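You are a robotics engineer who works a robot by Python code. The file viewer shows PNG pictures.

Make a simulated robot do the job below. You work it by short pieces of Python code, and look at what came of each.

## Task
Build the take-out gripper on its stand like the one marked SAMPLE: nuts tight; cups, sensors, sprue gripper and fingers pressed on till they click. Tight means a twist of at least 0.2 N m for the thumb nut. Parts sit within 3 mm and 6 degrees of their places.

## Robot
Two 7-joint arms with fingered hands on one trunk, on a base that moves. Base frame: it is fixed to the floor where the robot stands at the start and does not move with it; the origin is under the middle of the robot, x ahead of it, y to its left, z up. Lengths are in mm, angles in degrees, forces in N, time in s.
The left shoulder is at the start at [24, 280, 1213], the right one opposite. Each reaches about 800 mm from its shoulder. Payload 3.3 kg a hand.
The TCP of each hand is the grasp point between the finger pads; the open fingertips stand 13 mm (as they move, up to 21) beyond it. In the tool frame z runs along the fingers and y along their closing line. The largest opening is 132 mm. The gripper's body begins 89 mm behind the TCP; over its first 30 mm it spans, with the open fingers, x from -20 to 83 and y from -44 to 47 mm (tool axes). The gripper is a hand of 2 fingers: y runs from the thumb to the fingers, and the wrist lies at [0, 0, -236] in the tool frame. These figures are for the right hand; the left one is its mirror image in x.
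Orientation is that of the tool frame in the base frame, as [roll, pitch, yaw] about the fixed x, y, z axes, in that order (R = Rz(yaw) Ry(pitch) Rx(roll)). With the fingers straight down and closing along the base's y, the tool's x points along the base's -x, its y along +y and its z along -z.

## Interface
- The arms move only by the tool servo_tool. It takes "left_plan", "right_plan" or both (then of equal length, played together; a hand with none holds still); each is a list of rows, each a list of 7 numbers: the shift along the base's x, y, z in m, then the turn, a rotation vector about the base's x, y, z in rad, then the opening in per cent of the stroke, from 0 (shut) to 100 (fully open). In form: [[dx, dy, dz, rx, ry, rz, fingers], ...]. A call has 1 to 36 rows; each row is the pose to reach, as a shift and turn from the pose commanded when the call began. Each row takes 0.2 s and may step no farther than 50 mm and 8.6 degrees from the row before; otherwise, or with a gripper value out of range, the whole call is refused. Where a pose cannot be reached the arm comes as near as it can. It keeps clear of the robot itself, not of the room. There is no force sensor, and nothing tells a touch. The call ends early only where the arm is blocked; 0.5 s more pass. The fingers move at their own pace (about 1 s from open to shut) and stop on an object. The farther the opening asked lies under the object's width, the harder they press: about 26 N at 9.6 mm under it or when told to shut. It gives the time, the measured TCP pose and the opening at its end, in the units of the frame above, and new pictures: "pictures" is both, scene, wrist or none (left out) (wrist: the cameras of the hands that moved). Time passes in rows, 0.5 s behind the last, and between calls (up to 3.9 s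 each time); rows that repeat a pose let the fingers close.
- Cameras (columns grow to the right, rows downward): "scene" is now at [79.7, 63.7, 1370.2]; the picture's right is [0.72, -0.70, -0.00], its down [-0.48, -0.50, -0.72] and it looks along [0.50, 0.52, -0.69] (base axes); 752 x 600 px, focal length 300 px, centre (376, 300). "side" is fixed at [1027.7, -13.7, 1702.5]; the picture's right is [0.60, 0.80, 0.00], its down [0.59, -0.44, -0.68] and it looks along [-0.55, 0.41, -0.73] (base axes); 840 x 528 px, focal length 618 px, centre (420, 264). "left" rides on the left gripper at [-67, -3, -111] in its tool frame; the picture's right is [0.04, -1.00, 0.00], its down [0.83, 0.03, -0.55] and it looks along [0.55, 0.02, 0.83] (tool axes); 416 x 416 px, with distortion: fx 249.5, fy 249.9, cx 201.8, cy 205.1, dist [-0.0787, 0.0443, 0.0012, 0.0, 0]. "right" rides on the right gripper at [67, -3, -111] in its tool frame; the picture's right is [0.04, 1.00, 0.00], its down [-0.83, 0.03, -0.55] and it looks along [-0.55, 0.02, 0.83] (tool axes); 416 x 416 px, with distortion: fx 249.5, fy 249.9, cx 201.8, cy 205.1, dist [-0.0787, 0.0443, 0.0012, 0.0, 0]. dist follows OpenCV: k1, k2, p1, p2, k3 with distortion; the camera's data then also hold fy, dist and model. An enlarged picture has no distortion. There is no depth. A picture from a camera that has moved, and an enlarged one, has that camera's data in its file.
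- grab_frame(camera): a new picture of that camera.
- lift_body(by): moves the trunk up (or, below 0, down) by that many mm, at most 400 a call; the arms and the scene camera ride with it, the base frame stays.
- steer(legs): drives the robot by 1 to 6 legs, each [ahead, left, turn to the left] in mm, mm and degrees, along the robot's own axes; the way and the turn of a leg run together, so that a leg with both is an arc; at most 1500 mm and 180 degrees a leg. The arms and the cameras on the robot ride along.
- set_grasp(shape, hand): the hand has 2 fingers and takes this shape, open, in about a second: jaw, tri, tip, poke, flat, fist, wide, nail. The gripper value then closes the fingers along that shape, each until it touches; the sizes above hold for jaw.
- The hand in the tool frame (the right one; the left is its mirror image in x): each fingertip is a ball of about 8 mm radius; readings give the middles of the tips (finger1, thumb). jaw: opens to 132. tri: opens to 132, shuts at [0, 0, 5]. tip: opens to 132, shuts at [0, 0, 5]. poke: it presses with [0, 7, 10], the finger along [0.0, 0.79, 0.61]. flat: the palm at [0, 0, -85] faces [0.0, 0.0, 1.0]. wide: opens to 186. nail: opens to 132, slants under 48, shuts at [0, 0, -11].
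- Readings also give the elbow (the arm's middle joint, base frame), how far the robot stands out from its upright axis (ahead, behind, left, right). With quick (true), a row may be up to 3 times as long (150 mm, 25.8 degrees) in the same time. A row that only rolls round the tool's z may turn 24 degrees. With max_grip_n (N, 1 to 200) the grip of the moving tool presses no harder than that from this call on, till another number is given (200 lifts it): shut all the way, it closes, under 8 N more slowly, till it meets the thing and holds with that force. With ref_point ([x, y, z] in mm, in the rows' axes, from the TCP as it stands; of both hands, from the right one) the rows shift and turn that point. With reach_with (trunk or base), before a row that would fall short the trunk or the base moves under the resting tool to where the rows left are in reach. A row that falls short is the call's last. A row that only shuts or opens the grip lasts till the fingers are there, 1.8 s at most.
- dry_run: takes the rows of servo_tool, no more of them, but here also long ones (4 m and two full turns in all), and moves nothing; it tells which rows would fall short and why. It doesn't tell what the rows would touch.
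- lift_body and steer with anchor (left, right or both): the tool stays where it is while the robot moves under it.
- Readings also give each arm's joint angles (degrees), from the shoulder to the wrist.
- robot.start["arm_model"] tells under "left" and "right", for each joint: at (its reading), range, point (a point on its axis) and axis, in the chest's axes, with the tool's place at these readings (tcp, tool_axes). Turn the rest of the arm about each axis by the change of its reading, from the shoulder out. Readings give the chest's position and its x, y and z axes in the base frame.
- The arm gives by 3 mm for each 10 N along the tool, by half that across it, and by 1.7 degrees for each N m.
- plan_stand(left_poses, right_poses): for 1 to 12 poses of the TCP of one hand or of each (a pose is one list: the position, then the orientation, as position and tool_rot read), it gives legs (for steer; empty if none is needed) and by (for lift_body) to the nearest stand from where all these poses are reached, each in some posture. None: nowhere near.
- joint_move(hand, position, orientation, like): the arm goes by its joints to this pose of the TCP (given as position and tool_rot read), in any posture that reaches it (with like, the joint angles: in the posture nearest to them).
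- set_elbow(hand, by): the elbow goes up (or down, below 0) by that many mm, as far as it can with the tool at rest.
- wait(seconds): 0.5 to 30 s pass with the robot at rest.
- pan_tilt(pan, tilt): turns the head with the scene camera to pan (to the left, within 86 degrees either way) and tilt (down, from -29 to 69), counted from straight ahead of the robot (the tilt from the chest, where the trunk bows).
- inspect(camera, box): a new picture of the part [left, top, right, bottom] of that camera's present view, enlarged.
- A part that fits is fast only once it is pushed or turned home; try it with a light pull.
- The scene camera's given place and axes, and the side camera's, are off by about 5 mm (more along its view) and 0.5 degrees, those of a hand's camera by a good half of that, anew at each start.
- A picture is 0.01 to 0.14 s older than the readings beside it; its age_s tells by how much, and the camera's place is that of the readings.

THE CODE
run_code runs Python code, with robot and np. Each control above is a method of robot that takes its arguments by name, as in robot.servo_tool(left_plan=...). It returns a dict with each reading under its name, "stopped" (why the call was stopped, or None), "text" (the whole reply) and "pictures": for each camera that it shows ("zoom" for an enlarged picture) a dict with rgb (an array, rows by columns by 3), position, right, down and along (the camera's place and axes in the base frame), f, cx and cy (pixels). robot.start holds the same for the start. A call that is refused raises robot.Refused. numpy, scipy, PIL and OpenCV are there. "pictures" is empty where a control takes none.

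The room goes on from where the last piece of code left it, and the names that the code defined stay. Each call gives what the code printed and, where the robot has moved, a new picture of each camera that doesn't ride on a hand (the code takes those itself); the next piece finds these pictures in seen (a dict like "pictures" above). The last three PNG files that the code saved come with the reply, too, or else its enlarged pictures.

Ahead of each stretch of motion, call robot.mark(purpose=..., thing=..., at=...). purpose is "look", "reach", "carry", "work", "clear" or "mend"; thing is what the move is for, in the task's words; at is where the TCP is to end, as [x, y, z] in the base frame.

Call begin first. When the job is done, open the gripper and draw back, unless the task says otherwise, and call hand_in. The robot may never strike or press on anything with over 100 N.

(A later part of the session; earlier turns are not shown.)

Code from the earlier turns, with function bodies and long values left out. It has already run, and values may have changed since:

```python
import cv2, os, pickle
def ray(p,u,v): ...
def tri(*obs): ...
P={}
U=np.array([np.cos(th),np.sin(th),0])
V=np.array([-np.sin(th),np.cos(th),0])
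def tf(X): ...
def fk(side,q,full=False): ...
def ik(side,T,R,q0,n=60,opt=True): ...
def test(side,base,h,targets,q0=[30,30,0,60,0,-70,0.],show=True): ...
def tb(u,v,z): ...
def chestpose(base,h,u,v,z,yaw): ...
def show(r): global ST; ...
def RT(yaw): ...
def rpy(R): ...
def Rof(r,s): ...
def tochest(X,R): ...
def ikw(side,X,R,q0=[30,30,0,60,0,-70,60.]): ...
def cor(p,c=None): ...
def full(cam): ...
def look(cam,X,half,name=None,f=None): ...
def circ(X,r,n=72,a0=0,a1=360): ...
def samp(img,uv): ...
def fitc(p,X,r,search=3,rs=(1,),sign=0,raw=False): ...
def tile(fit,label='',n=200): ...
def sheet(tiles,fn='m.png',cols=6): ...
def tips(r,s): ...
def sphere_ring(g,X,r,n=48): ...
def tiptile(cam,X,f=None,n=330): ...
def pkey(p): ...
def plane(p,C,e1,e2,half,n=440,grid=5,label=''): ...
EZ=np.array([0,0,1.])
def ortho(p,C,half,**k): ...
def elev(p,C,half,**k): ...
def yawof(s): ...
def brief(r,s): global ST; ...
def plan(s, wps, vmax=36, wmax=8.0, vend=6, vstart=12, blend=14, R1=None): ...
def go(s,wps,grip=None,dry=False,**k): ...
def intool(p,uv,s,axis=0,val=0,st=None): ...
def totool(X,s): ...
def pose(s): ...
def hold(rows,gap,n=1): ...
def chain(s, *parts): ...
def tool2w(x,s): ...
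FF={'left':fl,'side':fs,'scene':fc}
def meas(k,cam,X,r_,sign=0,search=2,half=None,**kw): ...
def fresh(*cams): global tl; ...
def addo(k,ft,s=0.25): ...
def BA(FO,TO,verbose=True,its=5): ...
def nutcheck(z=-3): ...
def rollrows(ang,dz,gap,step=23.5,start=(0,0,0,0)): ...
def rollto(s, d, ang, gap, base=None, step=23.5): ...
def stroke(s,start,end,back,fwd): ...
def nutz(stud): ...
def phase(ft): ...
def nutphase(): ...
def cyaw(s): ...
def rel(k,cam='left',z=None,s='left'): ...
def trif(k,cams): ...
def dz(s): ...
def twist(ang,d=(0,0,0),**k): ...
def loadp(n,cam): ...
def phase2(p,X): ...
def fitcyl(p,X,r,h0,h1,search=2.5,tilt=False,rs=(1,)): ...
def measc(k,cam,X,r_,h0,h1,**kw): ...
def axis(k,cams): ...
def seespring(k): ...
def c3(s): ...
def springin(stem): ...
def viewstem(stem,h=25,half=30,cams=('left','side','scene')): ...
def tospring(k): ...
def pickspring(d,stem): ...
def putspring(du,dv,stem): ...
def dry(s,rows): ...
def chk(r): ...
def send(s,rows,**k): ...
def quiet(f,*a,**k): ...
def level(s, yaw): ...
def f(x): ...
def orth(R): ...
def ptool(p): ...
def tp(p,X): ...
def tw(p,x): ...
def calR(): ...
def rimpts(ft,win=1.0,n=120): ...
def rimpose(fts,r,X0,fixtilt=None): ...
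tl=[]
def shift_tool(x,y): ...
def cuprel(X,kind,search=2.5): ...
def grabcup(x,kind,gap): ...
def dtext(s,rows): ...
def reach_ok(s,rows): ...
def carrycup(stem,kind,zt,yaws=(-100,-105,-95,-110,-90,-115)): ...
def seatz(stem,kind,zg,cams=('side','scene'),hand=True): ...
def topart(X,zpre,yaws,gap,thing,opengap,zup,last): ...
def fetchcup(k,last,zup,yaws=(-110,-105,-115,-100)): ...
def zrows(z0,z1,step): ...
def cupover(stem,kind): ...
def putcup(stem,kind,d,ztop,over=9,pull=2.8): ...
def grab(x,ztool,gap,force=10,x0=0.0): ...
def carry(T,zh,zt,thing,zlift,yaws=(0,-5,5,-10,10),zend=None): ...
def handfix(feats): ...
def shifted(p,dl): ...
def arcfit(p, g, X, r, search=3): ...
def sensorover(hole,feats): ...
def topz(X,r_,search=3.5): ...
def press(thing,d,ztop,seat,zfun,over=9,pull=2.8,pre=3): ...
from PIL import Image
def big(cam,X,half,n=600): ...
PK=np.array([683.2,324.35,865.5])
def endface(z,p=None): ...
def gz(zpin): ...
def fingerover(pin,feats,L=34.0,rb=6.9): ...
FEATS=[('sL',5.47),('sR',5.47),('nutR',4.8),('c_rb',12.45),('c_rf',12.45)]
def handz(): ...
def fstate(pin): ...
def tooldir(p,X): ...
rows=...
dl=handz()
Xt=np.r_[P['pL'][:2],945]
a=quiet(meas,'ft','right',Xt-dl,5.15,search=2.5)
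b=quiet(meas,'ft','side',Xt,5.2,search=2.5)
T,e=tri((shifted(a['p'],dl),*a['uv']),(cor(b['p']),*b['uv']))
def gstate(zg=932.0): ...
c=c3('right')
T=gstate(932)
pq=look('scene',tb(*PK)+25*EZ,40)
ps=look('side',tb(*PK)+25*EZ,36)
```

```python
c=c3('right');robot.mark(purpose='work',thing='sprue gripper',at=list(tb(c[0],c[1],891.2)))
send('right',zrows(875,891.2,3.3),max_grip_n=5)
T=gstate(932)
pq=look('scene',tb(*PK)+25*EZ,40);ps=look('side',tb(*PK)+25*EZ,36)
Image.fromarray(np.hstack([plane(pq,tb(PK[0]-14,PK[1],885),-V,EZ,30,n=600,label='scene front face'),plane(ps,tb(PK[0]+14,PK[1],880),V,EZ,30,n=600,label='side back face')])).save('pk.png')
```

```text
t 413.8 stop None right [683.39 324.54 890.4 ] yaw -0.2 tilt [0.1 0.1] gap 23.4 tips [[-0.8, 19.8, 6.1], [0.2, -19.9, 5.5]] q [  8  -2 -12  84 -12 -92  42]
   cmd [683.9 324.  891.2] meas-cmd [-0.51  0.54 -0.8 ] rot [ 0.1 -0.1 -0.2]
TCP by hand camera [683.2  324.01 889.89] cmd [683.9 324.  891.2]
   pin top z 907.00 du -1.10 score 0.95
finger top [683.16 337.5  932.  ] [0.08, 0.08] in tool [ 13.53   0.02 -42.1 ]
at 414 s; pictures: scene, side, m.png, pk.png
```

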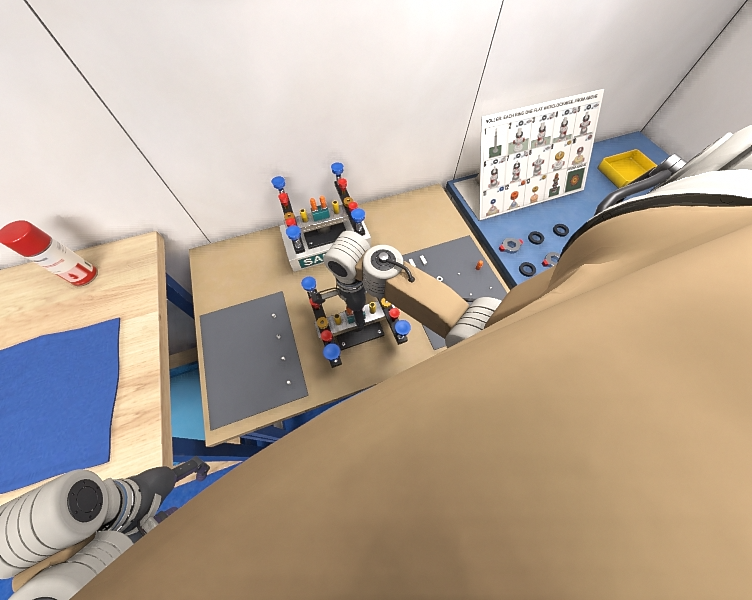

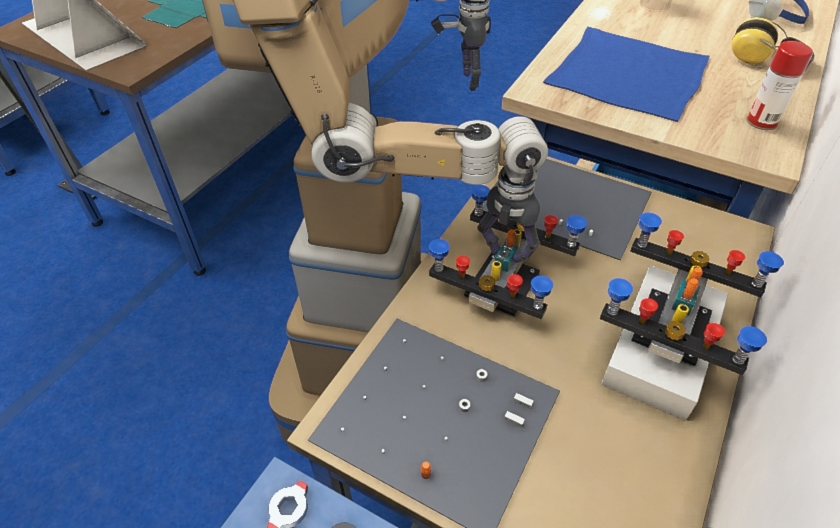

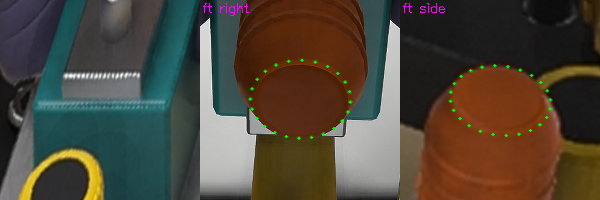

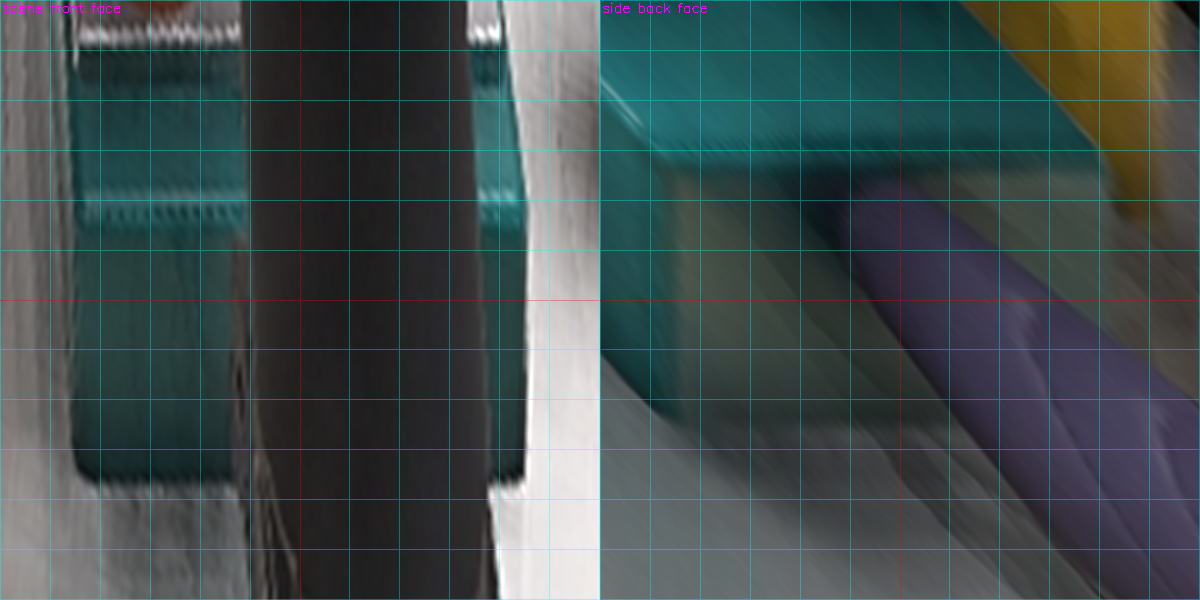

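```python
c=c3('right');robot.mark(purpose='work',thing='sprue gripper',at=list(tb(c[0],c[1],892.4)))
send('right',[[0,0,0,0,0,0,0]]+zrows(891.2,892.4,2),max_grip_n=10)
T=gstate(932)
```

```text
t 414.5 stop None right [683.25 324.71 890.9 ] yaw -0.2 tilt [0.  0.1] gap 22.5 tips [[-0.8, 19.8, 6.1], [0.2, -19.9, 5.5]] q [  8  -2 -12  84 -12 -92  42]
   cmd [683.9 324.  892.4] meas-cmd [-0.65  0.71 -1.5 ] rot [ 0.1 -0.  -0.2]
TCP by hand camera [682.89 323.87 890.53] cmd [683.9 324.  892.4]
   pin top z 907.00 du -1.10 score 0.95
finger top [683.15 337.56 931.91] [0.05, 0.05] in tool [ 13.71   0.28 -41.38]
at 414 s; pictures: scene, side, m.png
```

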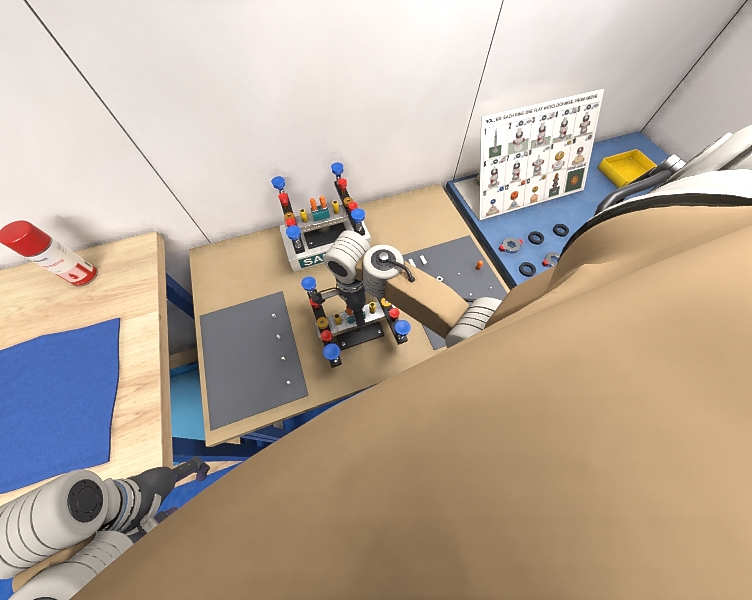

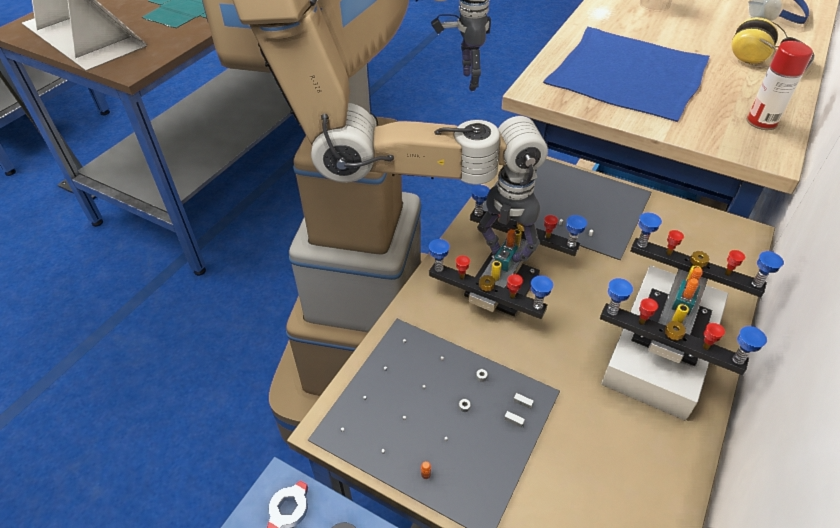

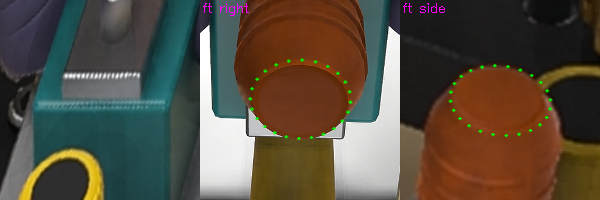

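```python
topart(tf(P['f2']),853,(0,-5,5,-10),28,'finger',42,950,'sprue gripper')
print(c3('right'),cyaw('right'))
fresh('right','side','scene');tl.clear();ft=meas('f2','right',P['f2'],5.1,search=3); x=tp(ft['p'],ft['X']);print(x)
gz(907);topz(np.r_[P['pL'][:2],932],5.2,search=2)
sheet(tl)
```

```text
t 415.7 stop None right [683.5  323.07 893.6 ] yaw -0.2 tilt [0.1 0.1] gap 41.7 tips [[-0.2, 28.6, 6.7], [0.0, -29.2, 4.4]] q [  8  -2 -12  84 -12 -92  42]
   cmd [683.9 324.  892.4] meas-cmd [-0.4  -0.93  1.2 ] rot [ 0.1 -0.1 -0.2]
t 420.2 stop None right [737.82 -78.85 853.2 ] yaw -0.2 tilt [0.1 0.1] gap 27.2 tips [[-0.1, 22.2, 4.4], [-0.3, -21.6, 4.2]] q [ 14  22  47  51 -17 -76 -15]
   cmd [738.25 -79.3  853.  ] meas-cmd [-0.43  0.45  0.2 ] rot [ 0.1 -0.1 -0.2]
[738.25 -79.3  853.  ] 0.0
f2 right [739.71 -78.57 838.9 ] r 5.21 d [1.46 0.73] tool [ 0.25  1.87 14.3 ] sc 6.7
[-0.69  1.73 13.4 ]
   pin top z 907.10 du -1.10 score 0.94
   top z 932.06 off 0.04 r 5.34
at 420 s; pictures: scene, side, m.png
```

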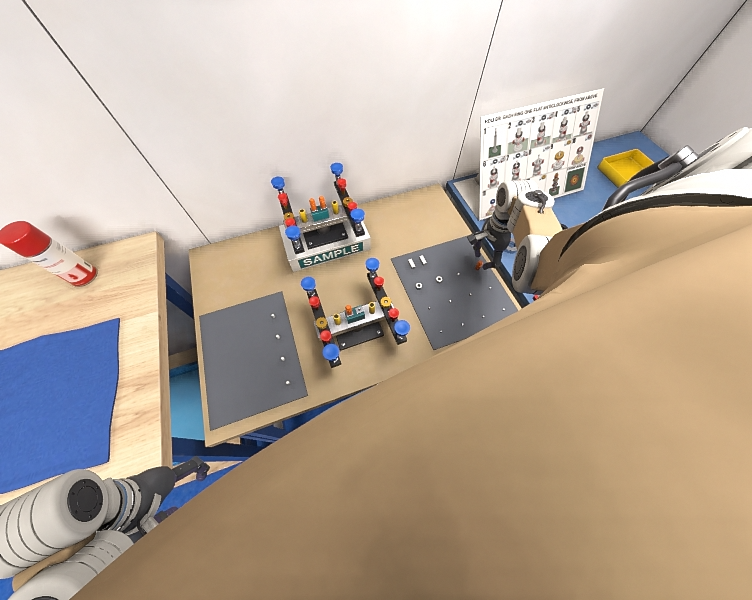

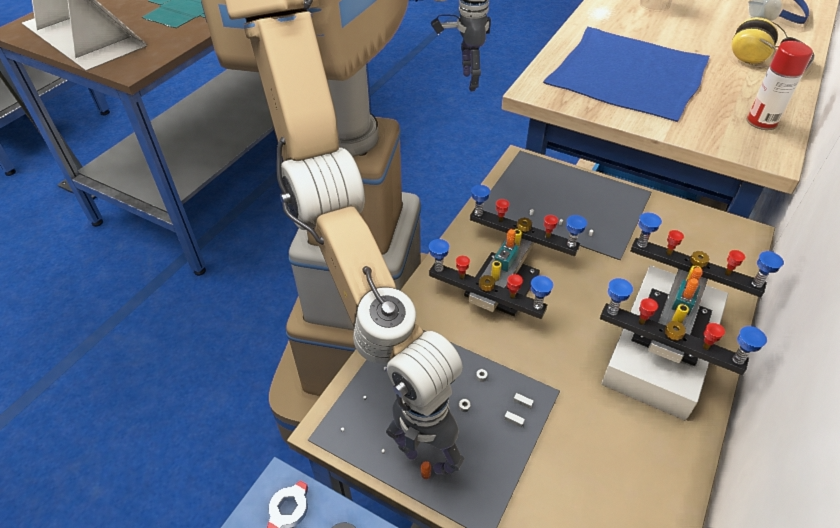

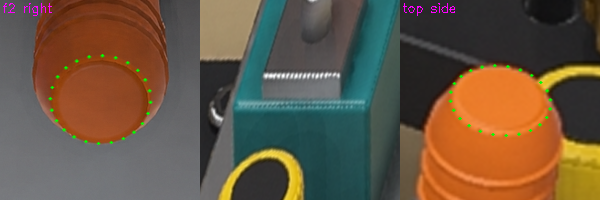

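```python
robot.mark(purpose='reach',thing='finger',at=list(tb(738.3,-79.3,833)))
grab(x,-5.8,27,x0=0.9)
fresh('right');tl.clear();ft=meas('f2','right',P['f2'],5.1,search=3);xh=tp(ft['p'],ft['X']);print(xh)
assert abs(xh[0])<2 and abs(xh[1])<1.5
carry(tf(P['pR'])+[0.6,-xh[0]-0.3,0],936,964,'finger',868,yaws=(0,),zend=927)
P['fL']=np.r_[P['pL'][:2],932.0]
d,ztop,t=fingerover('pR',FEATS)
print('cmd',c3('right'));handz()
ps=look('side',P['pR']+15*EZ,30)
Image.fromarray(np.hstack([elev(ps,P['pR']+15*EZ,30,n=600,label='side'),cv2.resize(FF['right']['rgb'],(600,600))])).save('pk.png')
```

```text
t 422.4 stop None right [739.22 -79.14 833.9 ] yaw -0.2 tilt [0.1 0.2] gap 10.3 tips [[-0.3, 13.2, 5.6], [-0.3, -12.3, 3.4]] q [ 16  24  44  42 -15 -70 -17]
   cmd [739.98 -80.89 833.8 ] meas-cmd [-0.77  1.74  0.1 ] rot [ 0.2 -0.1 -0.2]
f2 right [742.08 -82.35 838.9 ] r 4.85 d [ 3.83 -3.05] tool [-3.18  2.88 -5.01] sc 6.9
[-2.02  1.25 -4.78]
Traceback (most recent call last):
  File "code160", line 4, in <module>
    assert abs(xh[0])<2 and abs(xh[1])<1.5
           ^^^^^^^^^^^^^^^^^^^^^^^^^^^^^^^
AssertionError
at 422 s; pictures: scene, side, 1585_zoom.png
```

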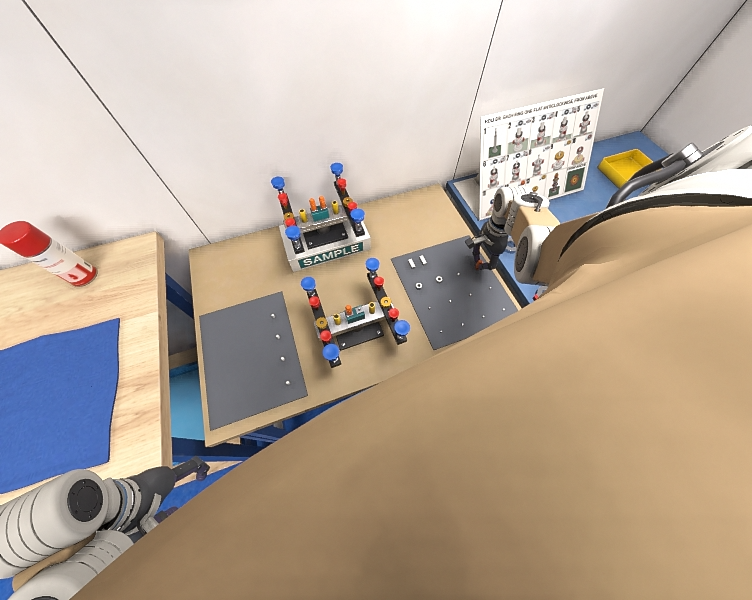

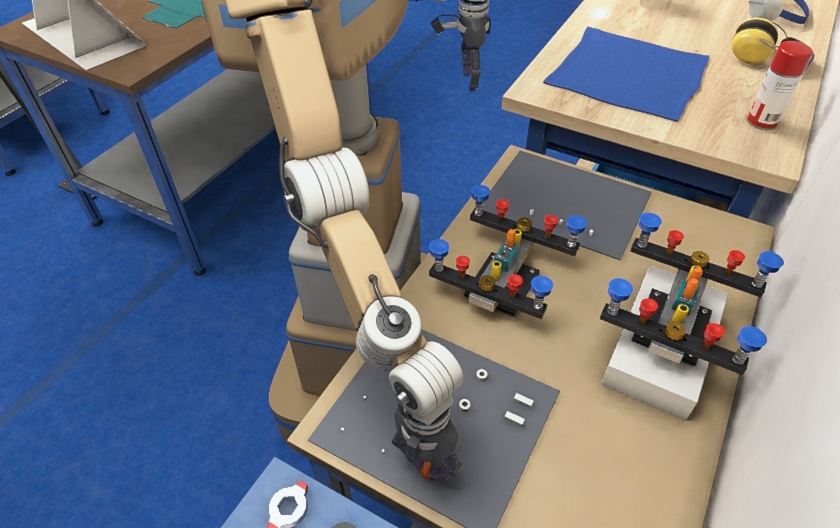

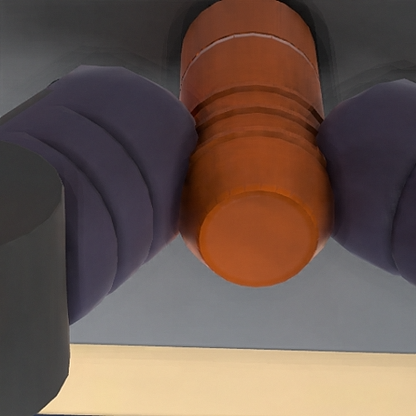

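```python
fresh('right','side');tl.clear()
Xt=tw(FF['right'],(-1,0.5,-5.5))
a=meas('ft','right',Xt,5.15,search=2.5);b=meas('ft','side',P['f2'],5.1,search=2.5)
print('in tool',tp(a['p'],a['X']),a['r'])
F=P['f2']-33.4*EZ;pa=look('right',F,14,f=FF['right']);pb=look('side',F,14,f=FF['side']);ga=cor(pa);gb=cor(pb)
ua=arcfit(pa,ga,F,6.9,search=4);ub=arcfit(pb,gb,F,6.9)
for g_,u_ in ((ga,ua),(gb,ub)):
    O,dd=ray(g_,*u_);Y=O+dd*(F[2]-O[2])/dd[2];print('foot',tf(Y),tp(pa,Y))
sheet(tl)
Image.fromarray(np.hstack([elev(look('side',F+17*EZ,28),F+17*EZ,26,n=600,label='side'),cv2.resize(look('right',F+20*EZ,25)['rgb'],(600,600))])).save('pk.png')
```

```text
ft right [742.25 -81.36 839.62] r 5.17 d [ 0.92 -0.03] tool [-2.19  3.05 -5.72] sc 6.6
ft side [740.25 -78.83 838.9 ] r 5.04 d [2.   0.47] tool [ 0.33  1.04 -5.  ] sc 6.1
in tool [-1.03  1.42 -5.5 ] 5.169673432713397
foot [741.2  -81.44 805.5 ] [-1.16  0.3  28.62]
foot [739.25 -79.07 805.5 ] [ 1.2  -1.66 28.62]
at 422 s; pictures: m.png, pk.png
```

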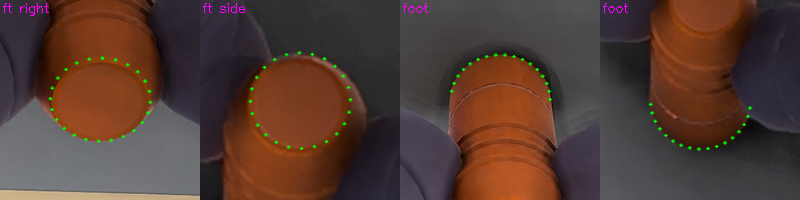

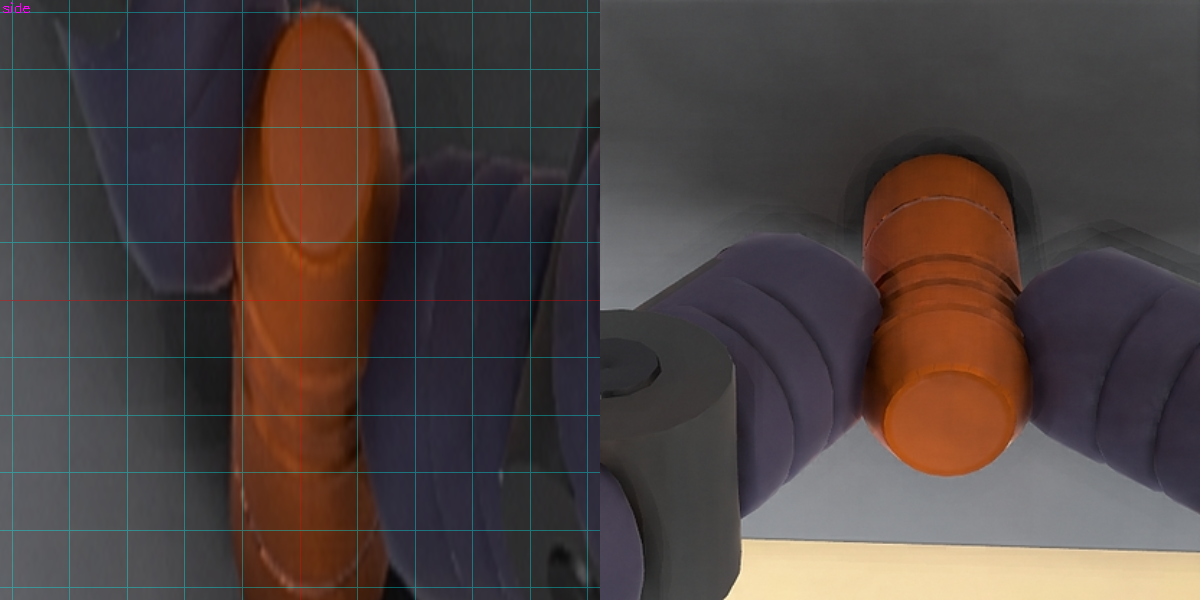

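```python
carry(tf(P['pR'])+[0.5,0.3,0],937,964,'finger',868,yaws=(0,),zend=927)
P['fL']=np.r_[P['pL'][:2],932.0]
d,ztop,t=fingerover('pR',FEATS)
handz()
ps=look('side',P['pR']+15*EZ,30)
Image.fromarray(np.hstack([elev(ps,P['pR']+15*EZ,30,n=600,label='side'),cv2.resize(FF['right']['rgb'],(600,600))])).save('pk.png')
```

```text
t 426.9 stop None right [683.14 312.71 936.9 ] yaw -0.2 tilt [0.1 0.1] gap 10.3 tips [[-0.3, 13.2, 5.6], [-0.3, -12.3, 3.4]] q [   7   -4   -6   95  -17 -102   41]
   cmd [683.65 311.7  937.  ] meas-cmd [-0.51  1.01 -0.1 ] rot [ 0.1 -0.1 -0.2]
   sL [0.44 1.12] r 5.51 sc 10.5 True
   sR [0.19 1.29] r 5.53 sc 9.7 True
   nutR [0.4  1.77] r 4.80 sc 12.9 True
   c_rb [-0.01  2.63] r 12.29 sc 11.0 True
   c_rf [0.84 2.64] r 12.32 sc 11.3 True
  hand camera shift [-0.37 -0.94  1.14] res [ 0.03  0.11 -0.01 -0.04 -0.36  0.22  0.08 -0.1   0.12  0.03  0.24 -0.18 -0.11  0.14 -0.18]
top [685.16 311.57 943.07] [0.12, 0.12] r 5.058311963488397 5.263228150827663 in tool [-1.38  1.43 -5.86]
foot [684.16 311.86 909.7 ] [0.04, 0.04] length 33.4 tilt [ 1.72 -0.49]
move [-1.01 -0.46]
TCP by hand camera [683.74 312.97 937.22] cmd [683.65 311.7  937.  ]
at 427 s; pictures: scene, side, m.png, pk.png
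```

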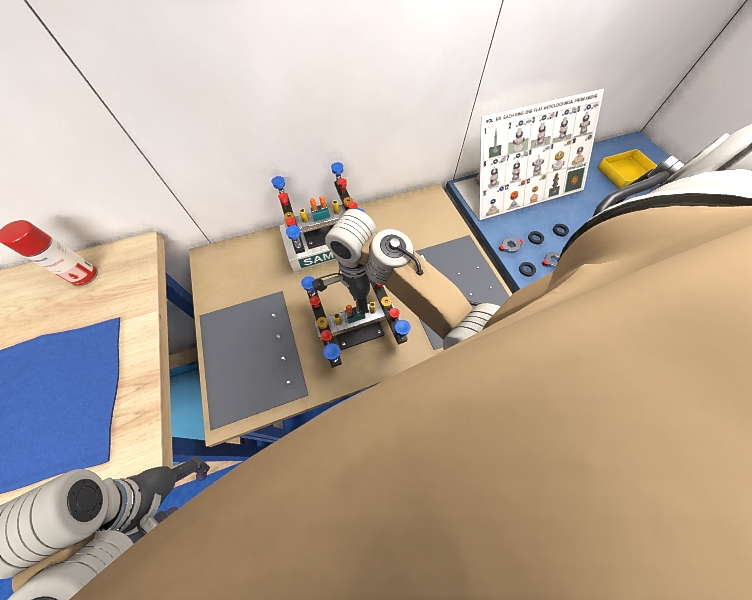

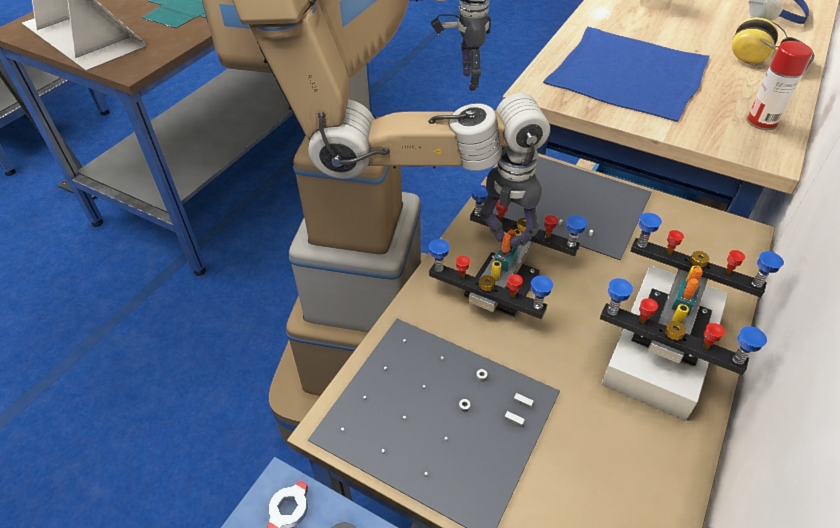

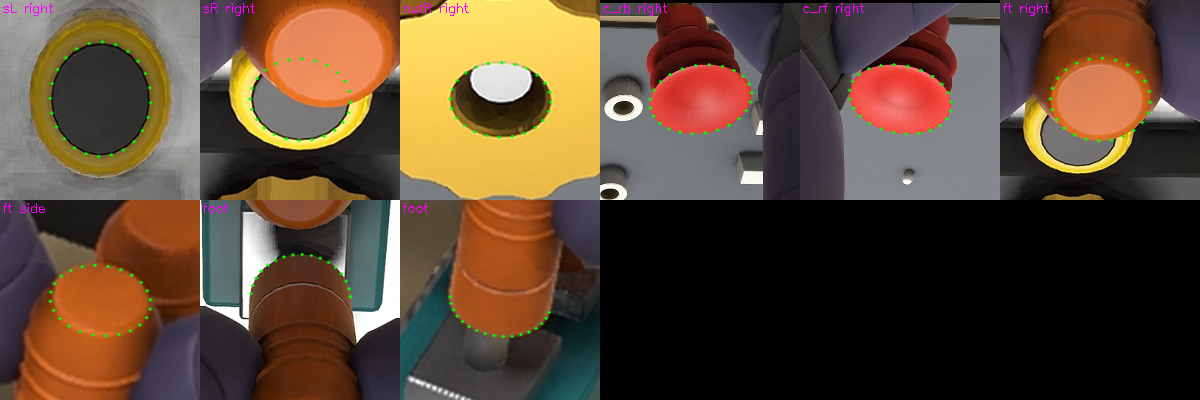

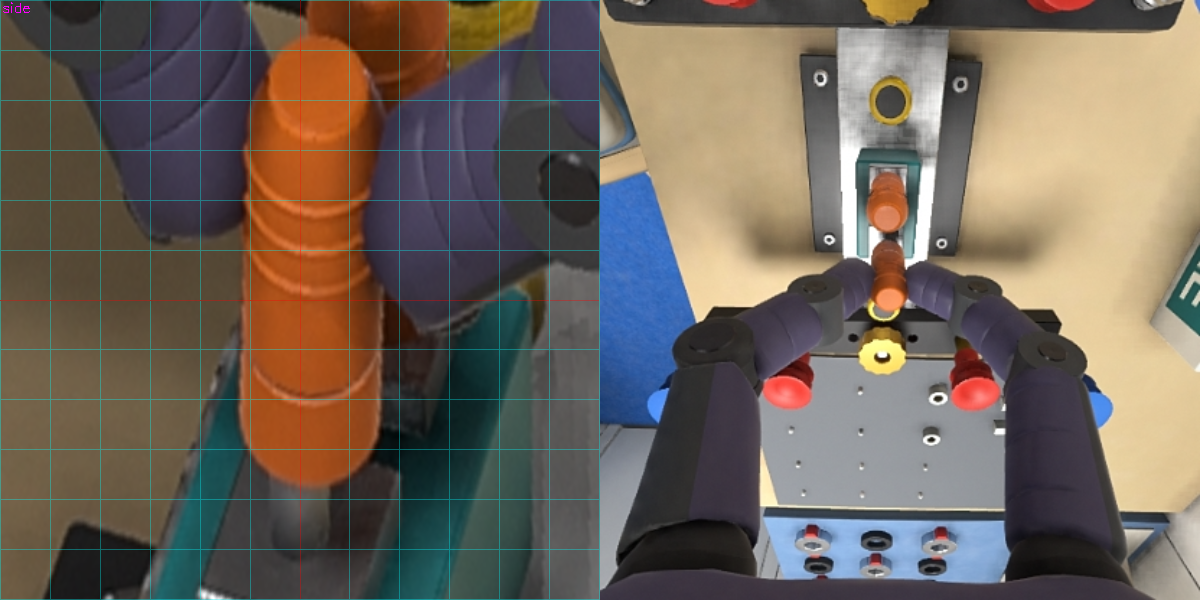

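```python
c=c3('right');R1=np.radians(-1.72)*V+np.radians(-0.4)*U
X0=pose('right')[0];dd=tb(-1.25,0.45,0)-tb(0,0,0)
rows=[np.r_[(dd*.8-0.5*EZ)/1000,R1*.8,0],np.r_[(dd-2*EZ)/1000,R1,0],np.r_[(dd-5*EZ)/1000,R1,0],np.r_[(dd-8*EZ)/1000,R1,0]]
send('right',rows)
T,B=fstate('pR');print(tf(T-P['pR'])[:2],tf(B-P['pR'])[:2]);gz(907)
```

```text
t 428.0 stop None right [680.79 313.1  929.8 ] yaw -0.1 tilt [ 1.7 -0. ] gap 10.3 tips [[-0.3, 13.2, 5.6], [-0.3, -12.3, 3.4]] q [   6   -3   -9   95  -17 -100   44]
   cmd [682.4  312.15 929.  ] meas-cmd [-1.61  0.95  0.8 ] rot [ 0.4   0.02 -0.09]
TCP by hand camera [681.51 312.39 930.15] cmd [682.4  312.15 929.  ]
top [682.79 310.99 936.11] [0.12, 0.12] in tool [-1.42  1.48 -5.92]
foot [682.73 311.2  902.69] [0.07, 0.07]
[-0.36 -0.41] [-0.42 -0.2 ]
   pin top z 907.00 du -1.10 score 0.94
at 428 s; pictures: scene, side, m.png
```

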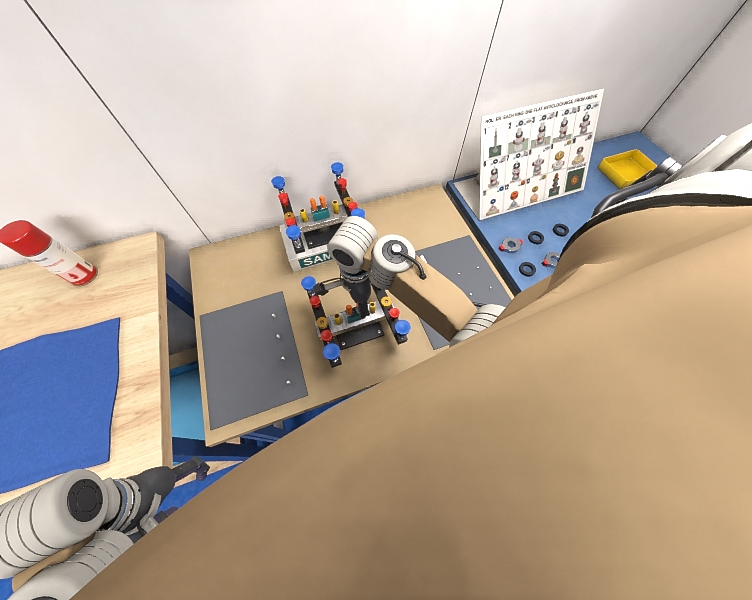

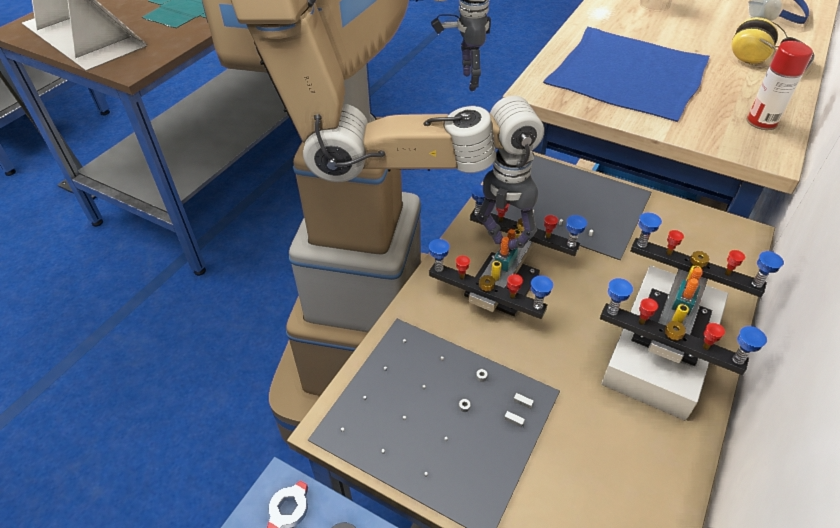

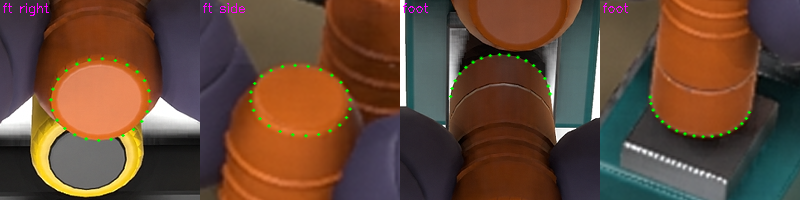

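```python
c=c3('right');robot.mark(purpose='work',thing='finger',at=list(tb(c[0]+.35,c[1]+.4,915.8)))
dd=(tb(.35,.4,0)-tb(0,0,0))/1000
rows=[np.r_[dd,0,0,0,0]]+[np.r_[dd+np.array(r[:3]),0,0,0,0] for r in zrows(929,915.8,2.4)]
send('right',rows,max_grip_n=200)
T,B=fstate('pR');print(tf(T-P['pR'])[:2],tf(B-P['pR'])[:2]);gz(907)
```

```text
t 429.6 stop None right [681.78 313.1  924.3 ] yaw -0.2 tilt [ 2.  -0.1] gap 11.7 tips [[0.9, 12.3, 3.9], [0.7, -10.3, 2.7]] q [  6  -2  -9  93 -17 -98  44]
   cmd [682.75 312.55 915.8 ] meas-cmd [-0.97  0.55  8.5 ] rot [ 0.3  -0.28 -0.19]
TCP by hand camera [681.94 313.33 924.03] cmd [682.75 312.55 915.8 ]
top [683.26 311.33 932.08] [0.05, 0.05] in tool [-2.02  1.61 -7.99]
foot [683.12 311.39 898.82] [0.02, 0.02]
[ 0.11 -0.07] [-0.03 -0.01]
   pin top z 907.00 du -1.10 score 0.91
at 430 s; pictures: scene, side, m.png
```

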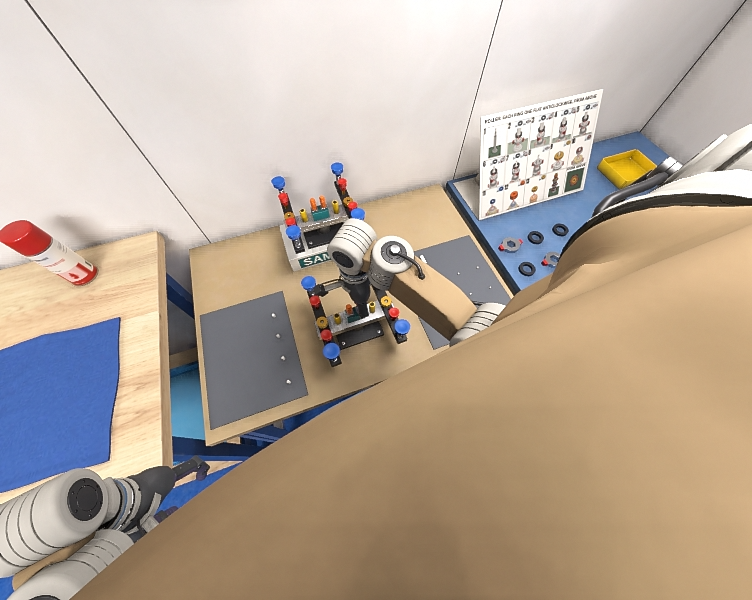

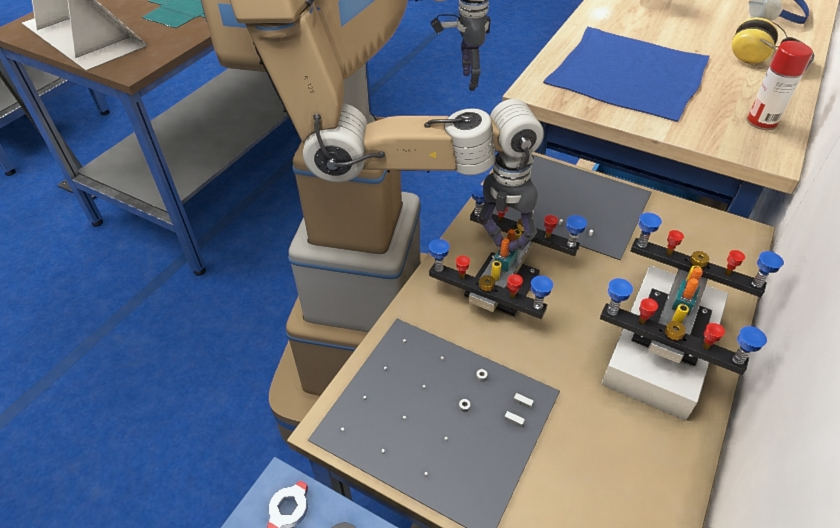

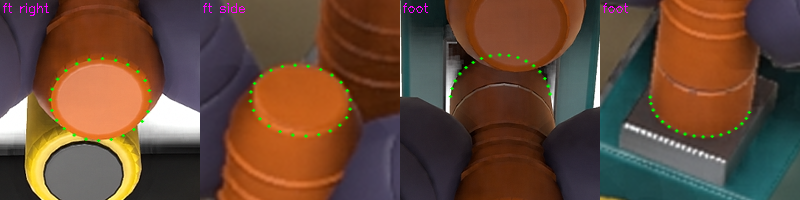

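```python
c=c3('right');robot.mark(purpose='work',thing='finger',at=list(tb(c[0],c[1]+.35,929.3)))
dd=(tb(0,.35,0)-tb(0,0,0))/1000
rows=[np.r_[dd+np.array(r[:3]),0,0,0,0] for r in zrows(915.8,929.3,2.8)]
send('right',rows,max_grip_n=5)
T,B=fstate('pR');print(tf(T-P['pR'])[:2],tf(B-P['pR'])[:2]);gz(907)
```

```text
t 431.1 stop None right [680.77 312.57 927.4 ] yaw -0.2 tilt [ 1.7 -0.2] gap 8.4 tips [[-0.7, 14.3, 6.1], [0.0, -11.8, 4.5]] q [  6  -3  -9  95 -16 -99  43]
   cmd [682.75 312.9  929.3 ] meas-cmd [-1.98 -0.33 -1.9 ] rot [ 0.2   0.02 -0.19]
TCP by hand camera [681.77 313.04 927.7 ] cmd [682.75 312.9  929.3 ]
top [683.08 311.26 932.09] [0.08, 0.08] in tool [-1.79  1.45 -4.35]
foot [683.1  311.32 898.91] [0.04, 0.04]
[-0.07 -0.14] [-0.05 -0.08]
   pin top z 907.00 du -1.10 score 0.92
at 431 s; pictures: scene, side, m.png
```

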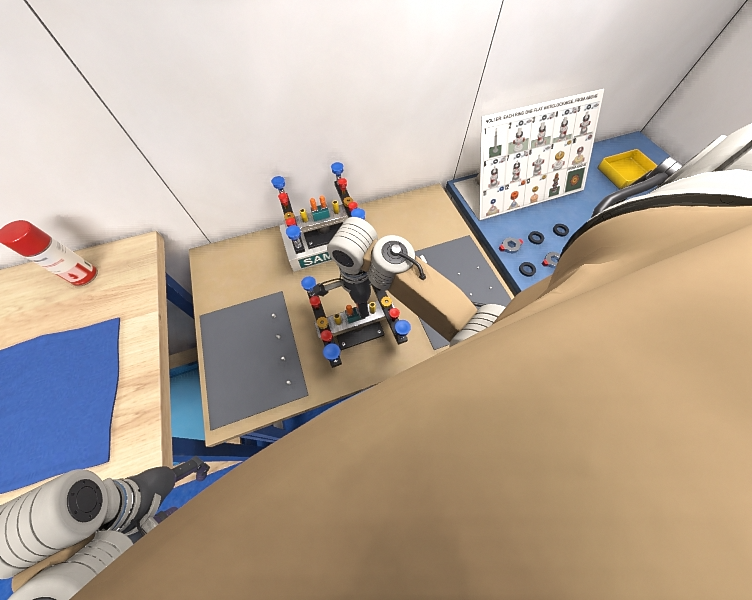

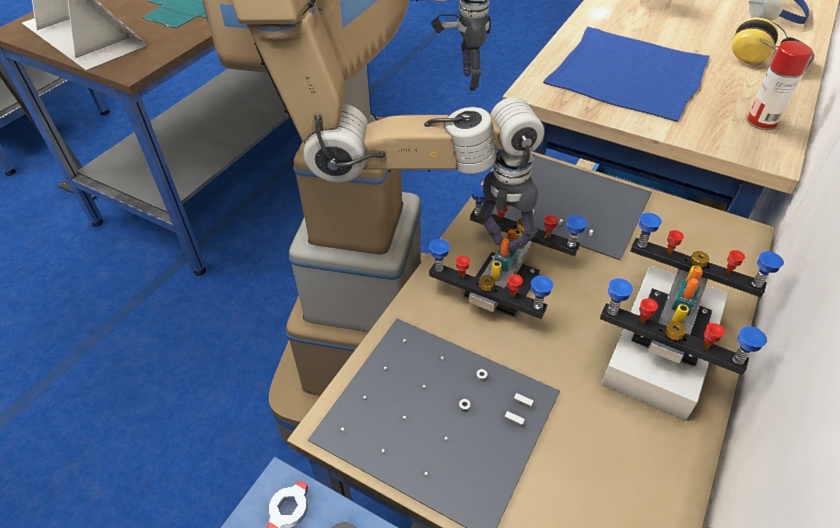

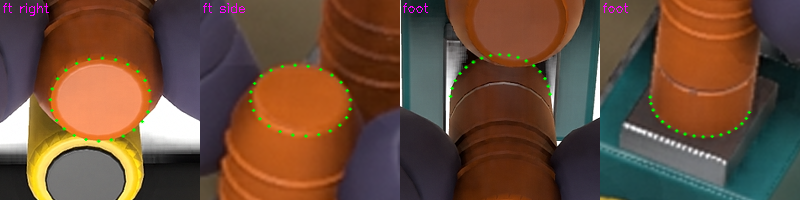

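```python
c=c3('right')
for end in ((620,60,990),(640,60,990),(660,40,990),(680,20,990)):
    rows=chain('right',('grip',34,1),('go',[(c[0],c[1],978,0,44),(end[0],end[1],end[2],0,60)],dict(blend=20)))
    ok=reach_ok('right',rows);print(end,ok,len(rows))
    if ok:break
assert ok
robot.mark(purpose='clear',thing='finger',at=list(tb(*end)))
send('right',rows)
fresh('side','scene')
a=look('side',tb(683,324,900),110);b=look('scene',tb(683,324,900),130);s_=look('scene',tb(987,324,960),130)
Image.fromarray(cv2.resize(a['rgb'],(1512,950),interpolation=cv2.INTER_CUBIC)).save('a.png')
Image.fromarray(np.hstack([cv2.resize(b['rgb'],(940,750),interpolation=cv2.INTER_CUBIC),cv2.resize(s_['rgb'],(940,750),interpolation=cv2.INTER_CUBIC)])).save('b.png')
```

```text
(620, 60, 990) True 13
t 434.9 stop None right [619.81  60.7  990.  ] yaw -0.2 tilt [ 1.7 -0.3] gap 58.4 tips [[-0.3, 37.6, 5.2], [0.3, -38.1, 5.7]] q [  -6  -10   42  126   -7 -113  -19]
   cmd [620.  60. 990.] meas-cmd [-0.19  0.7   0.  ] rot [ 0.1   0.02 -0.19]
at 435 s; pictures: scene, side, a.png, b.png
```

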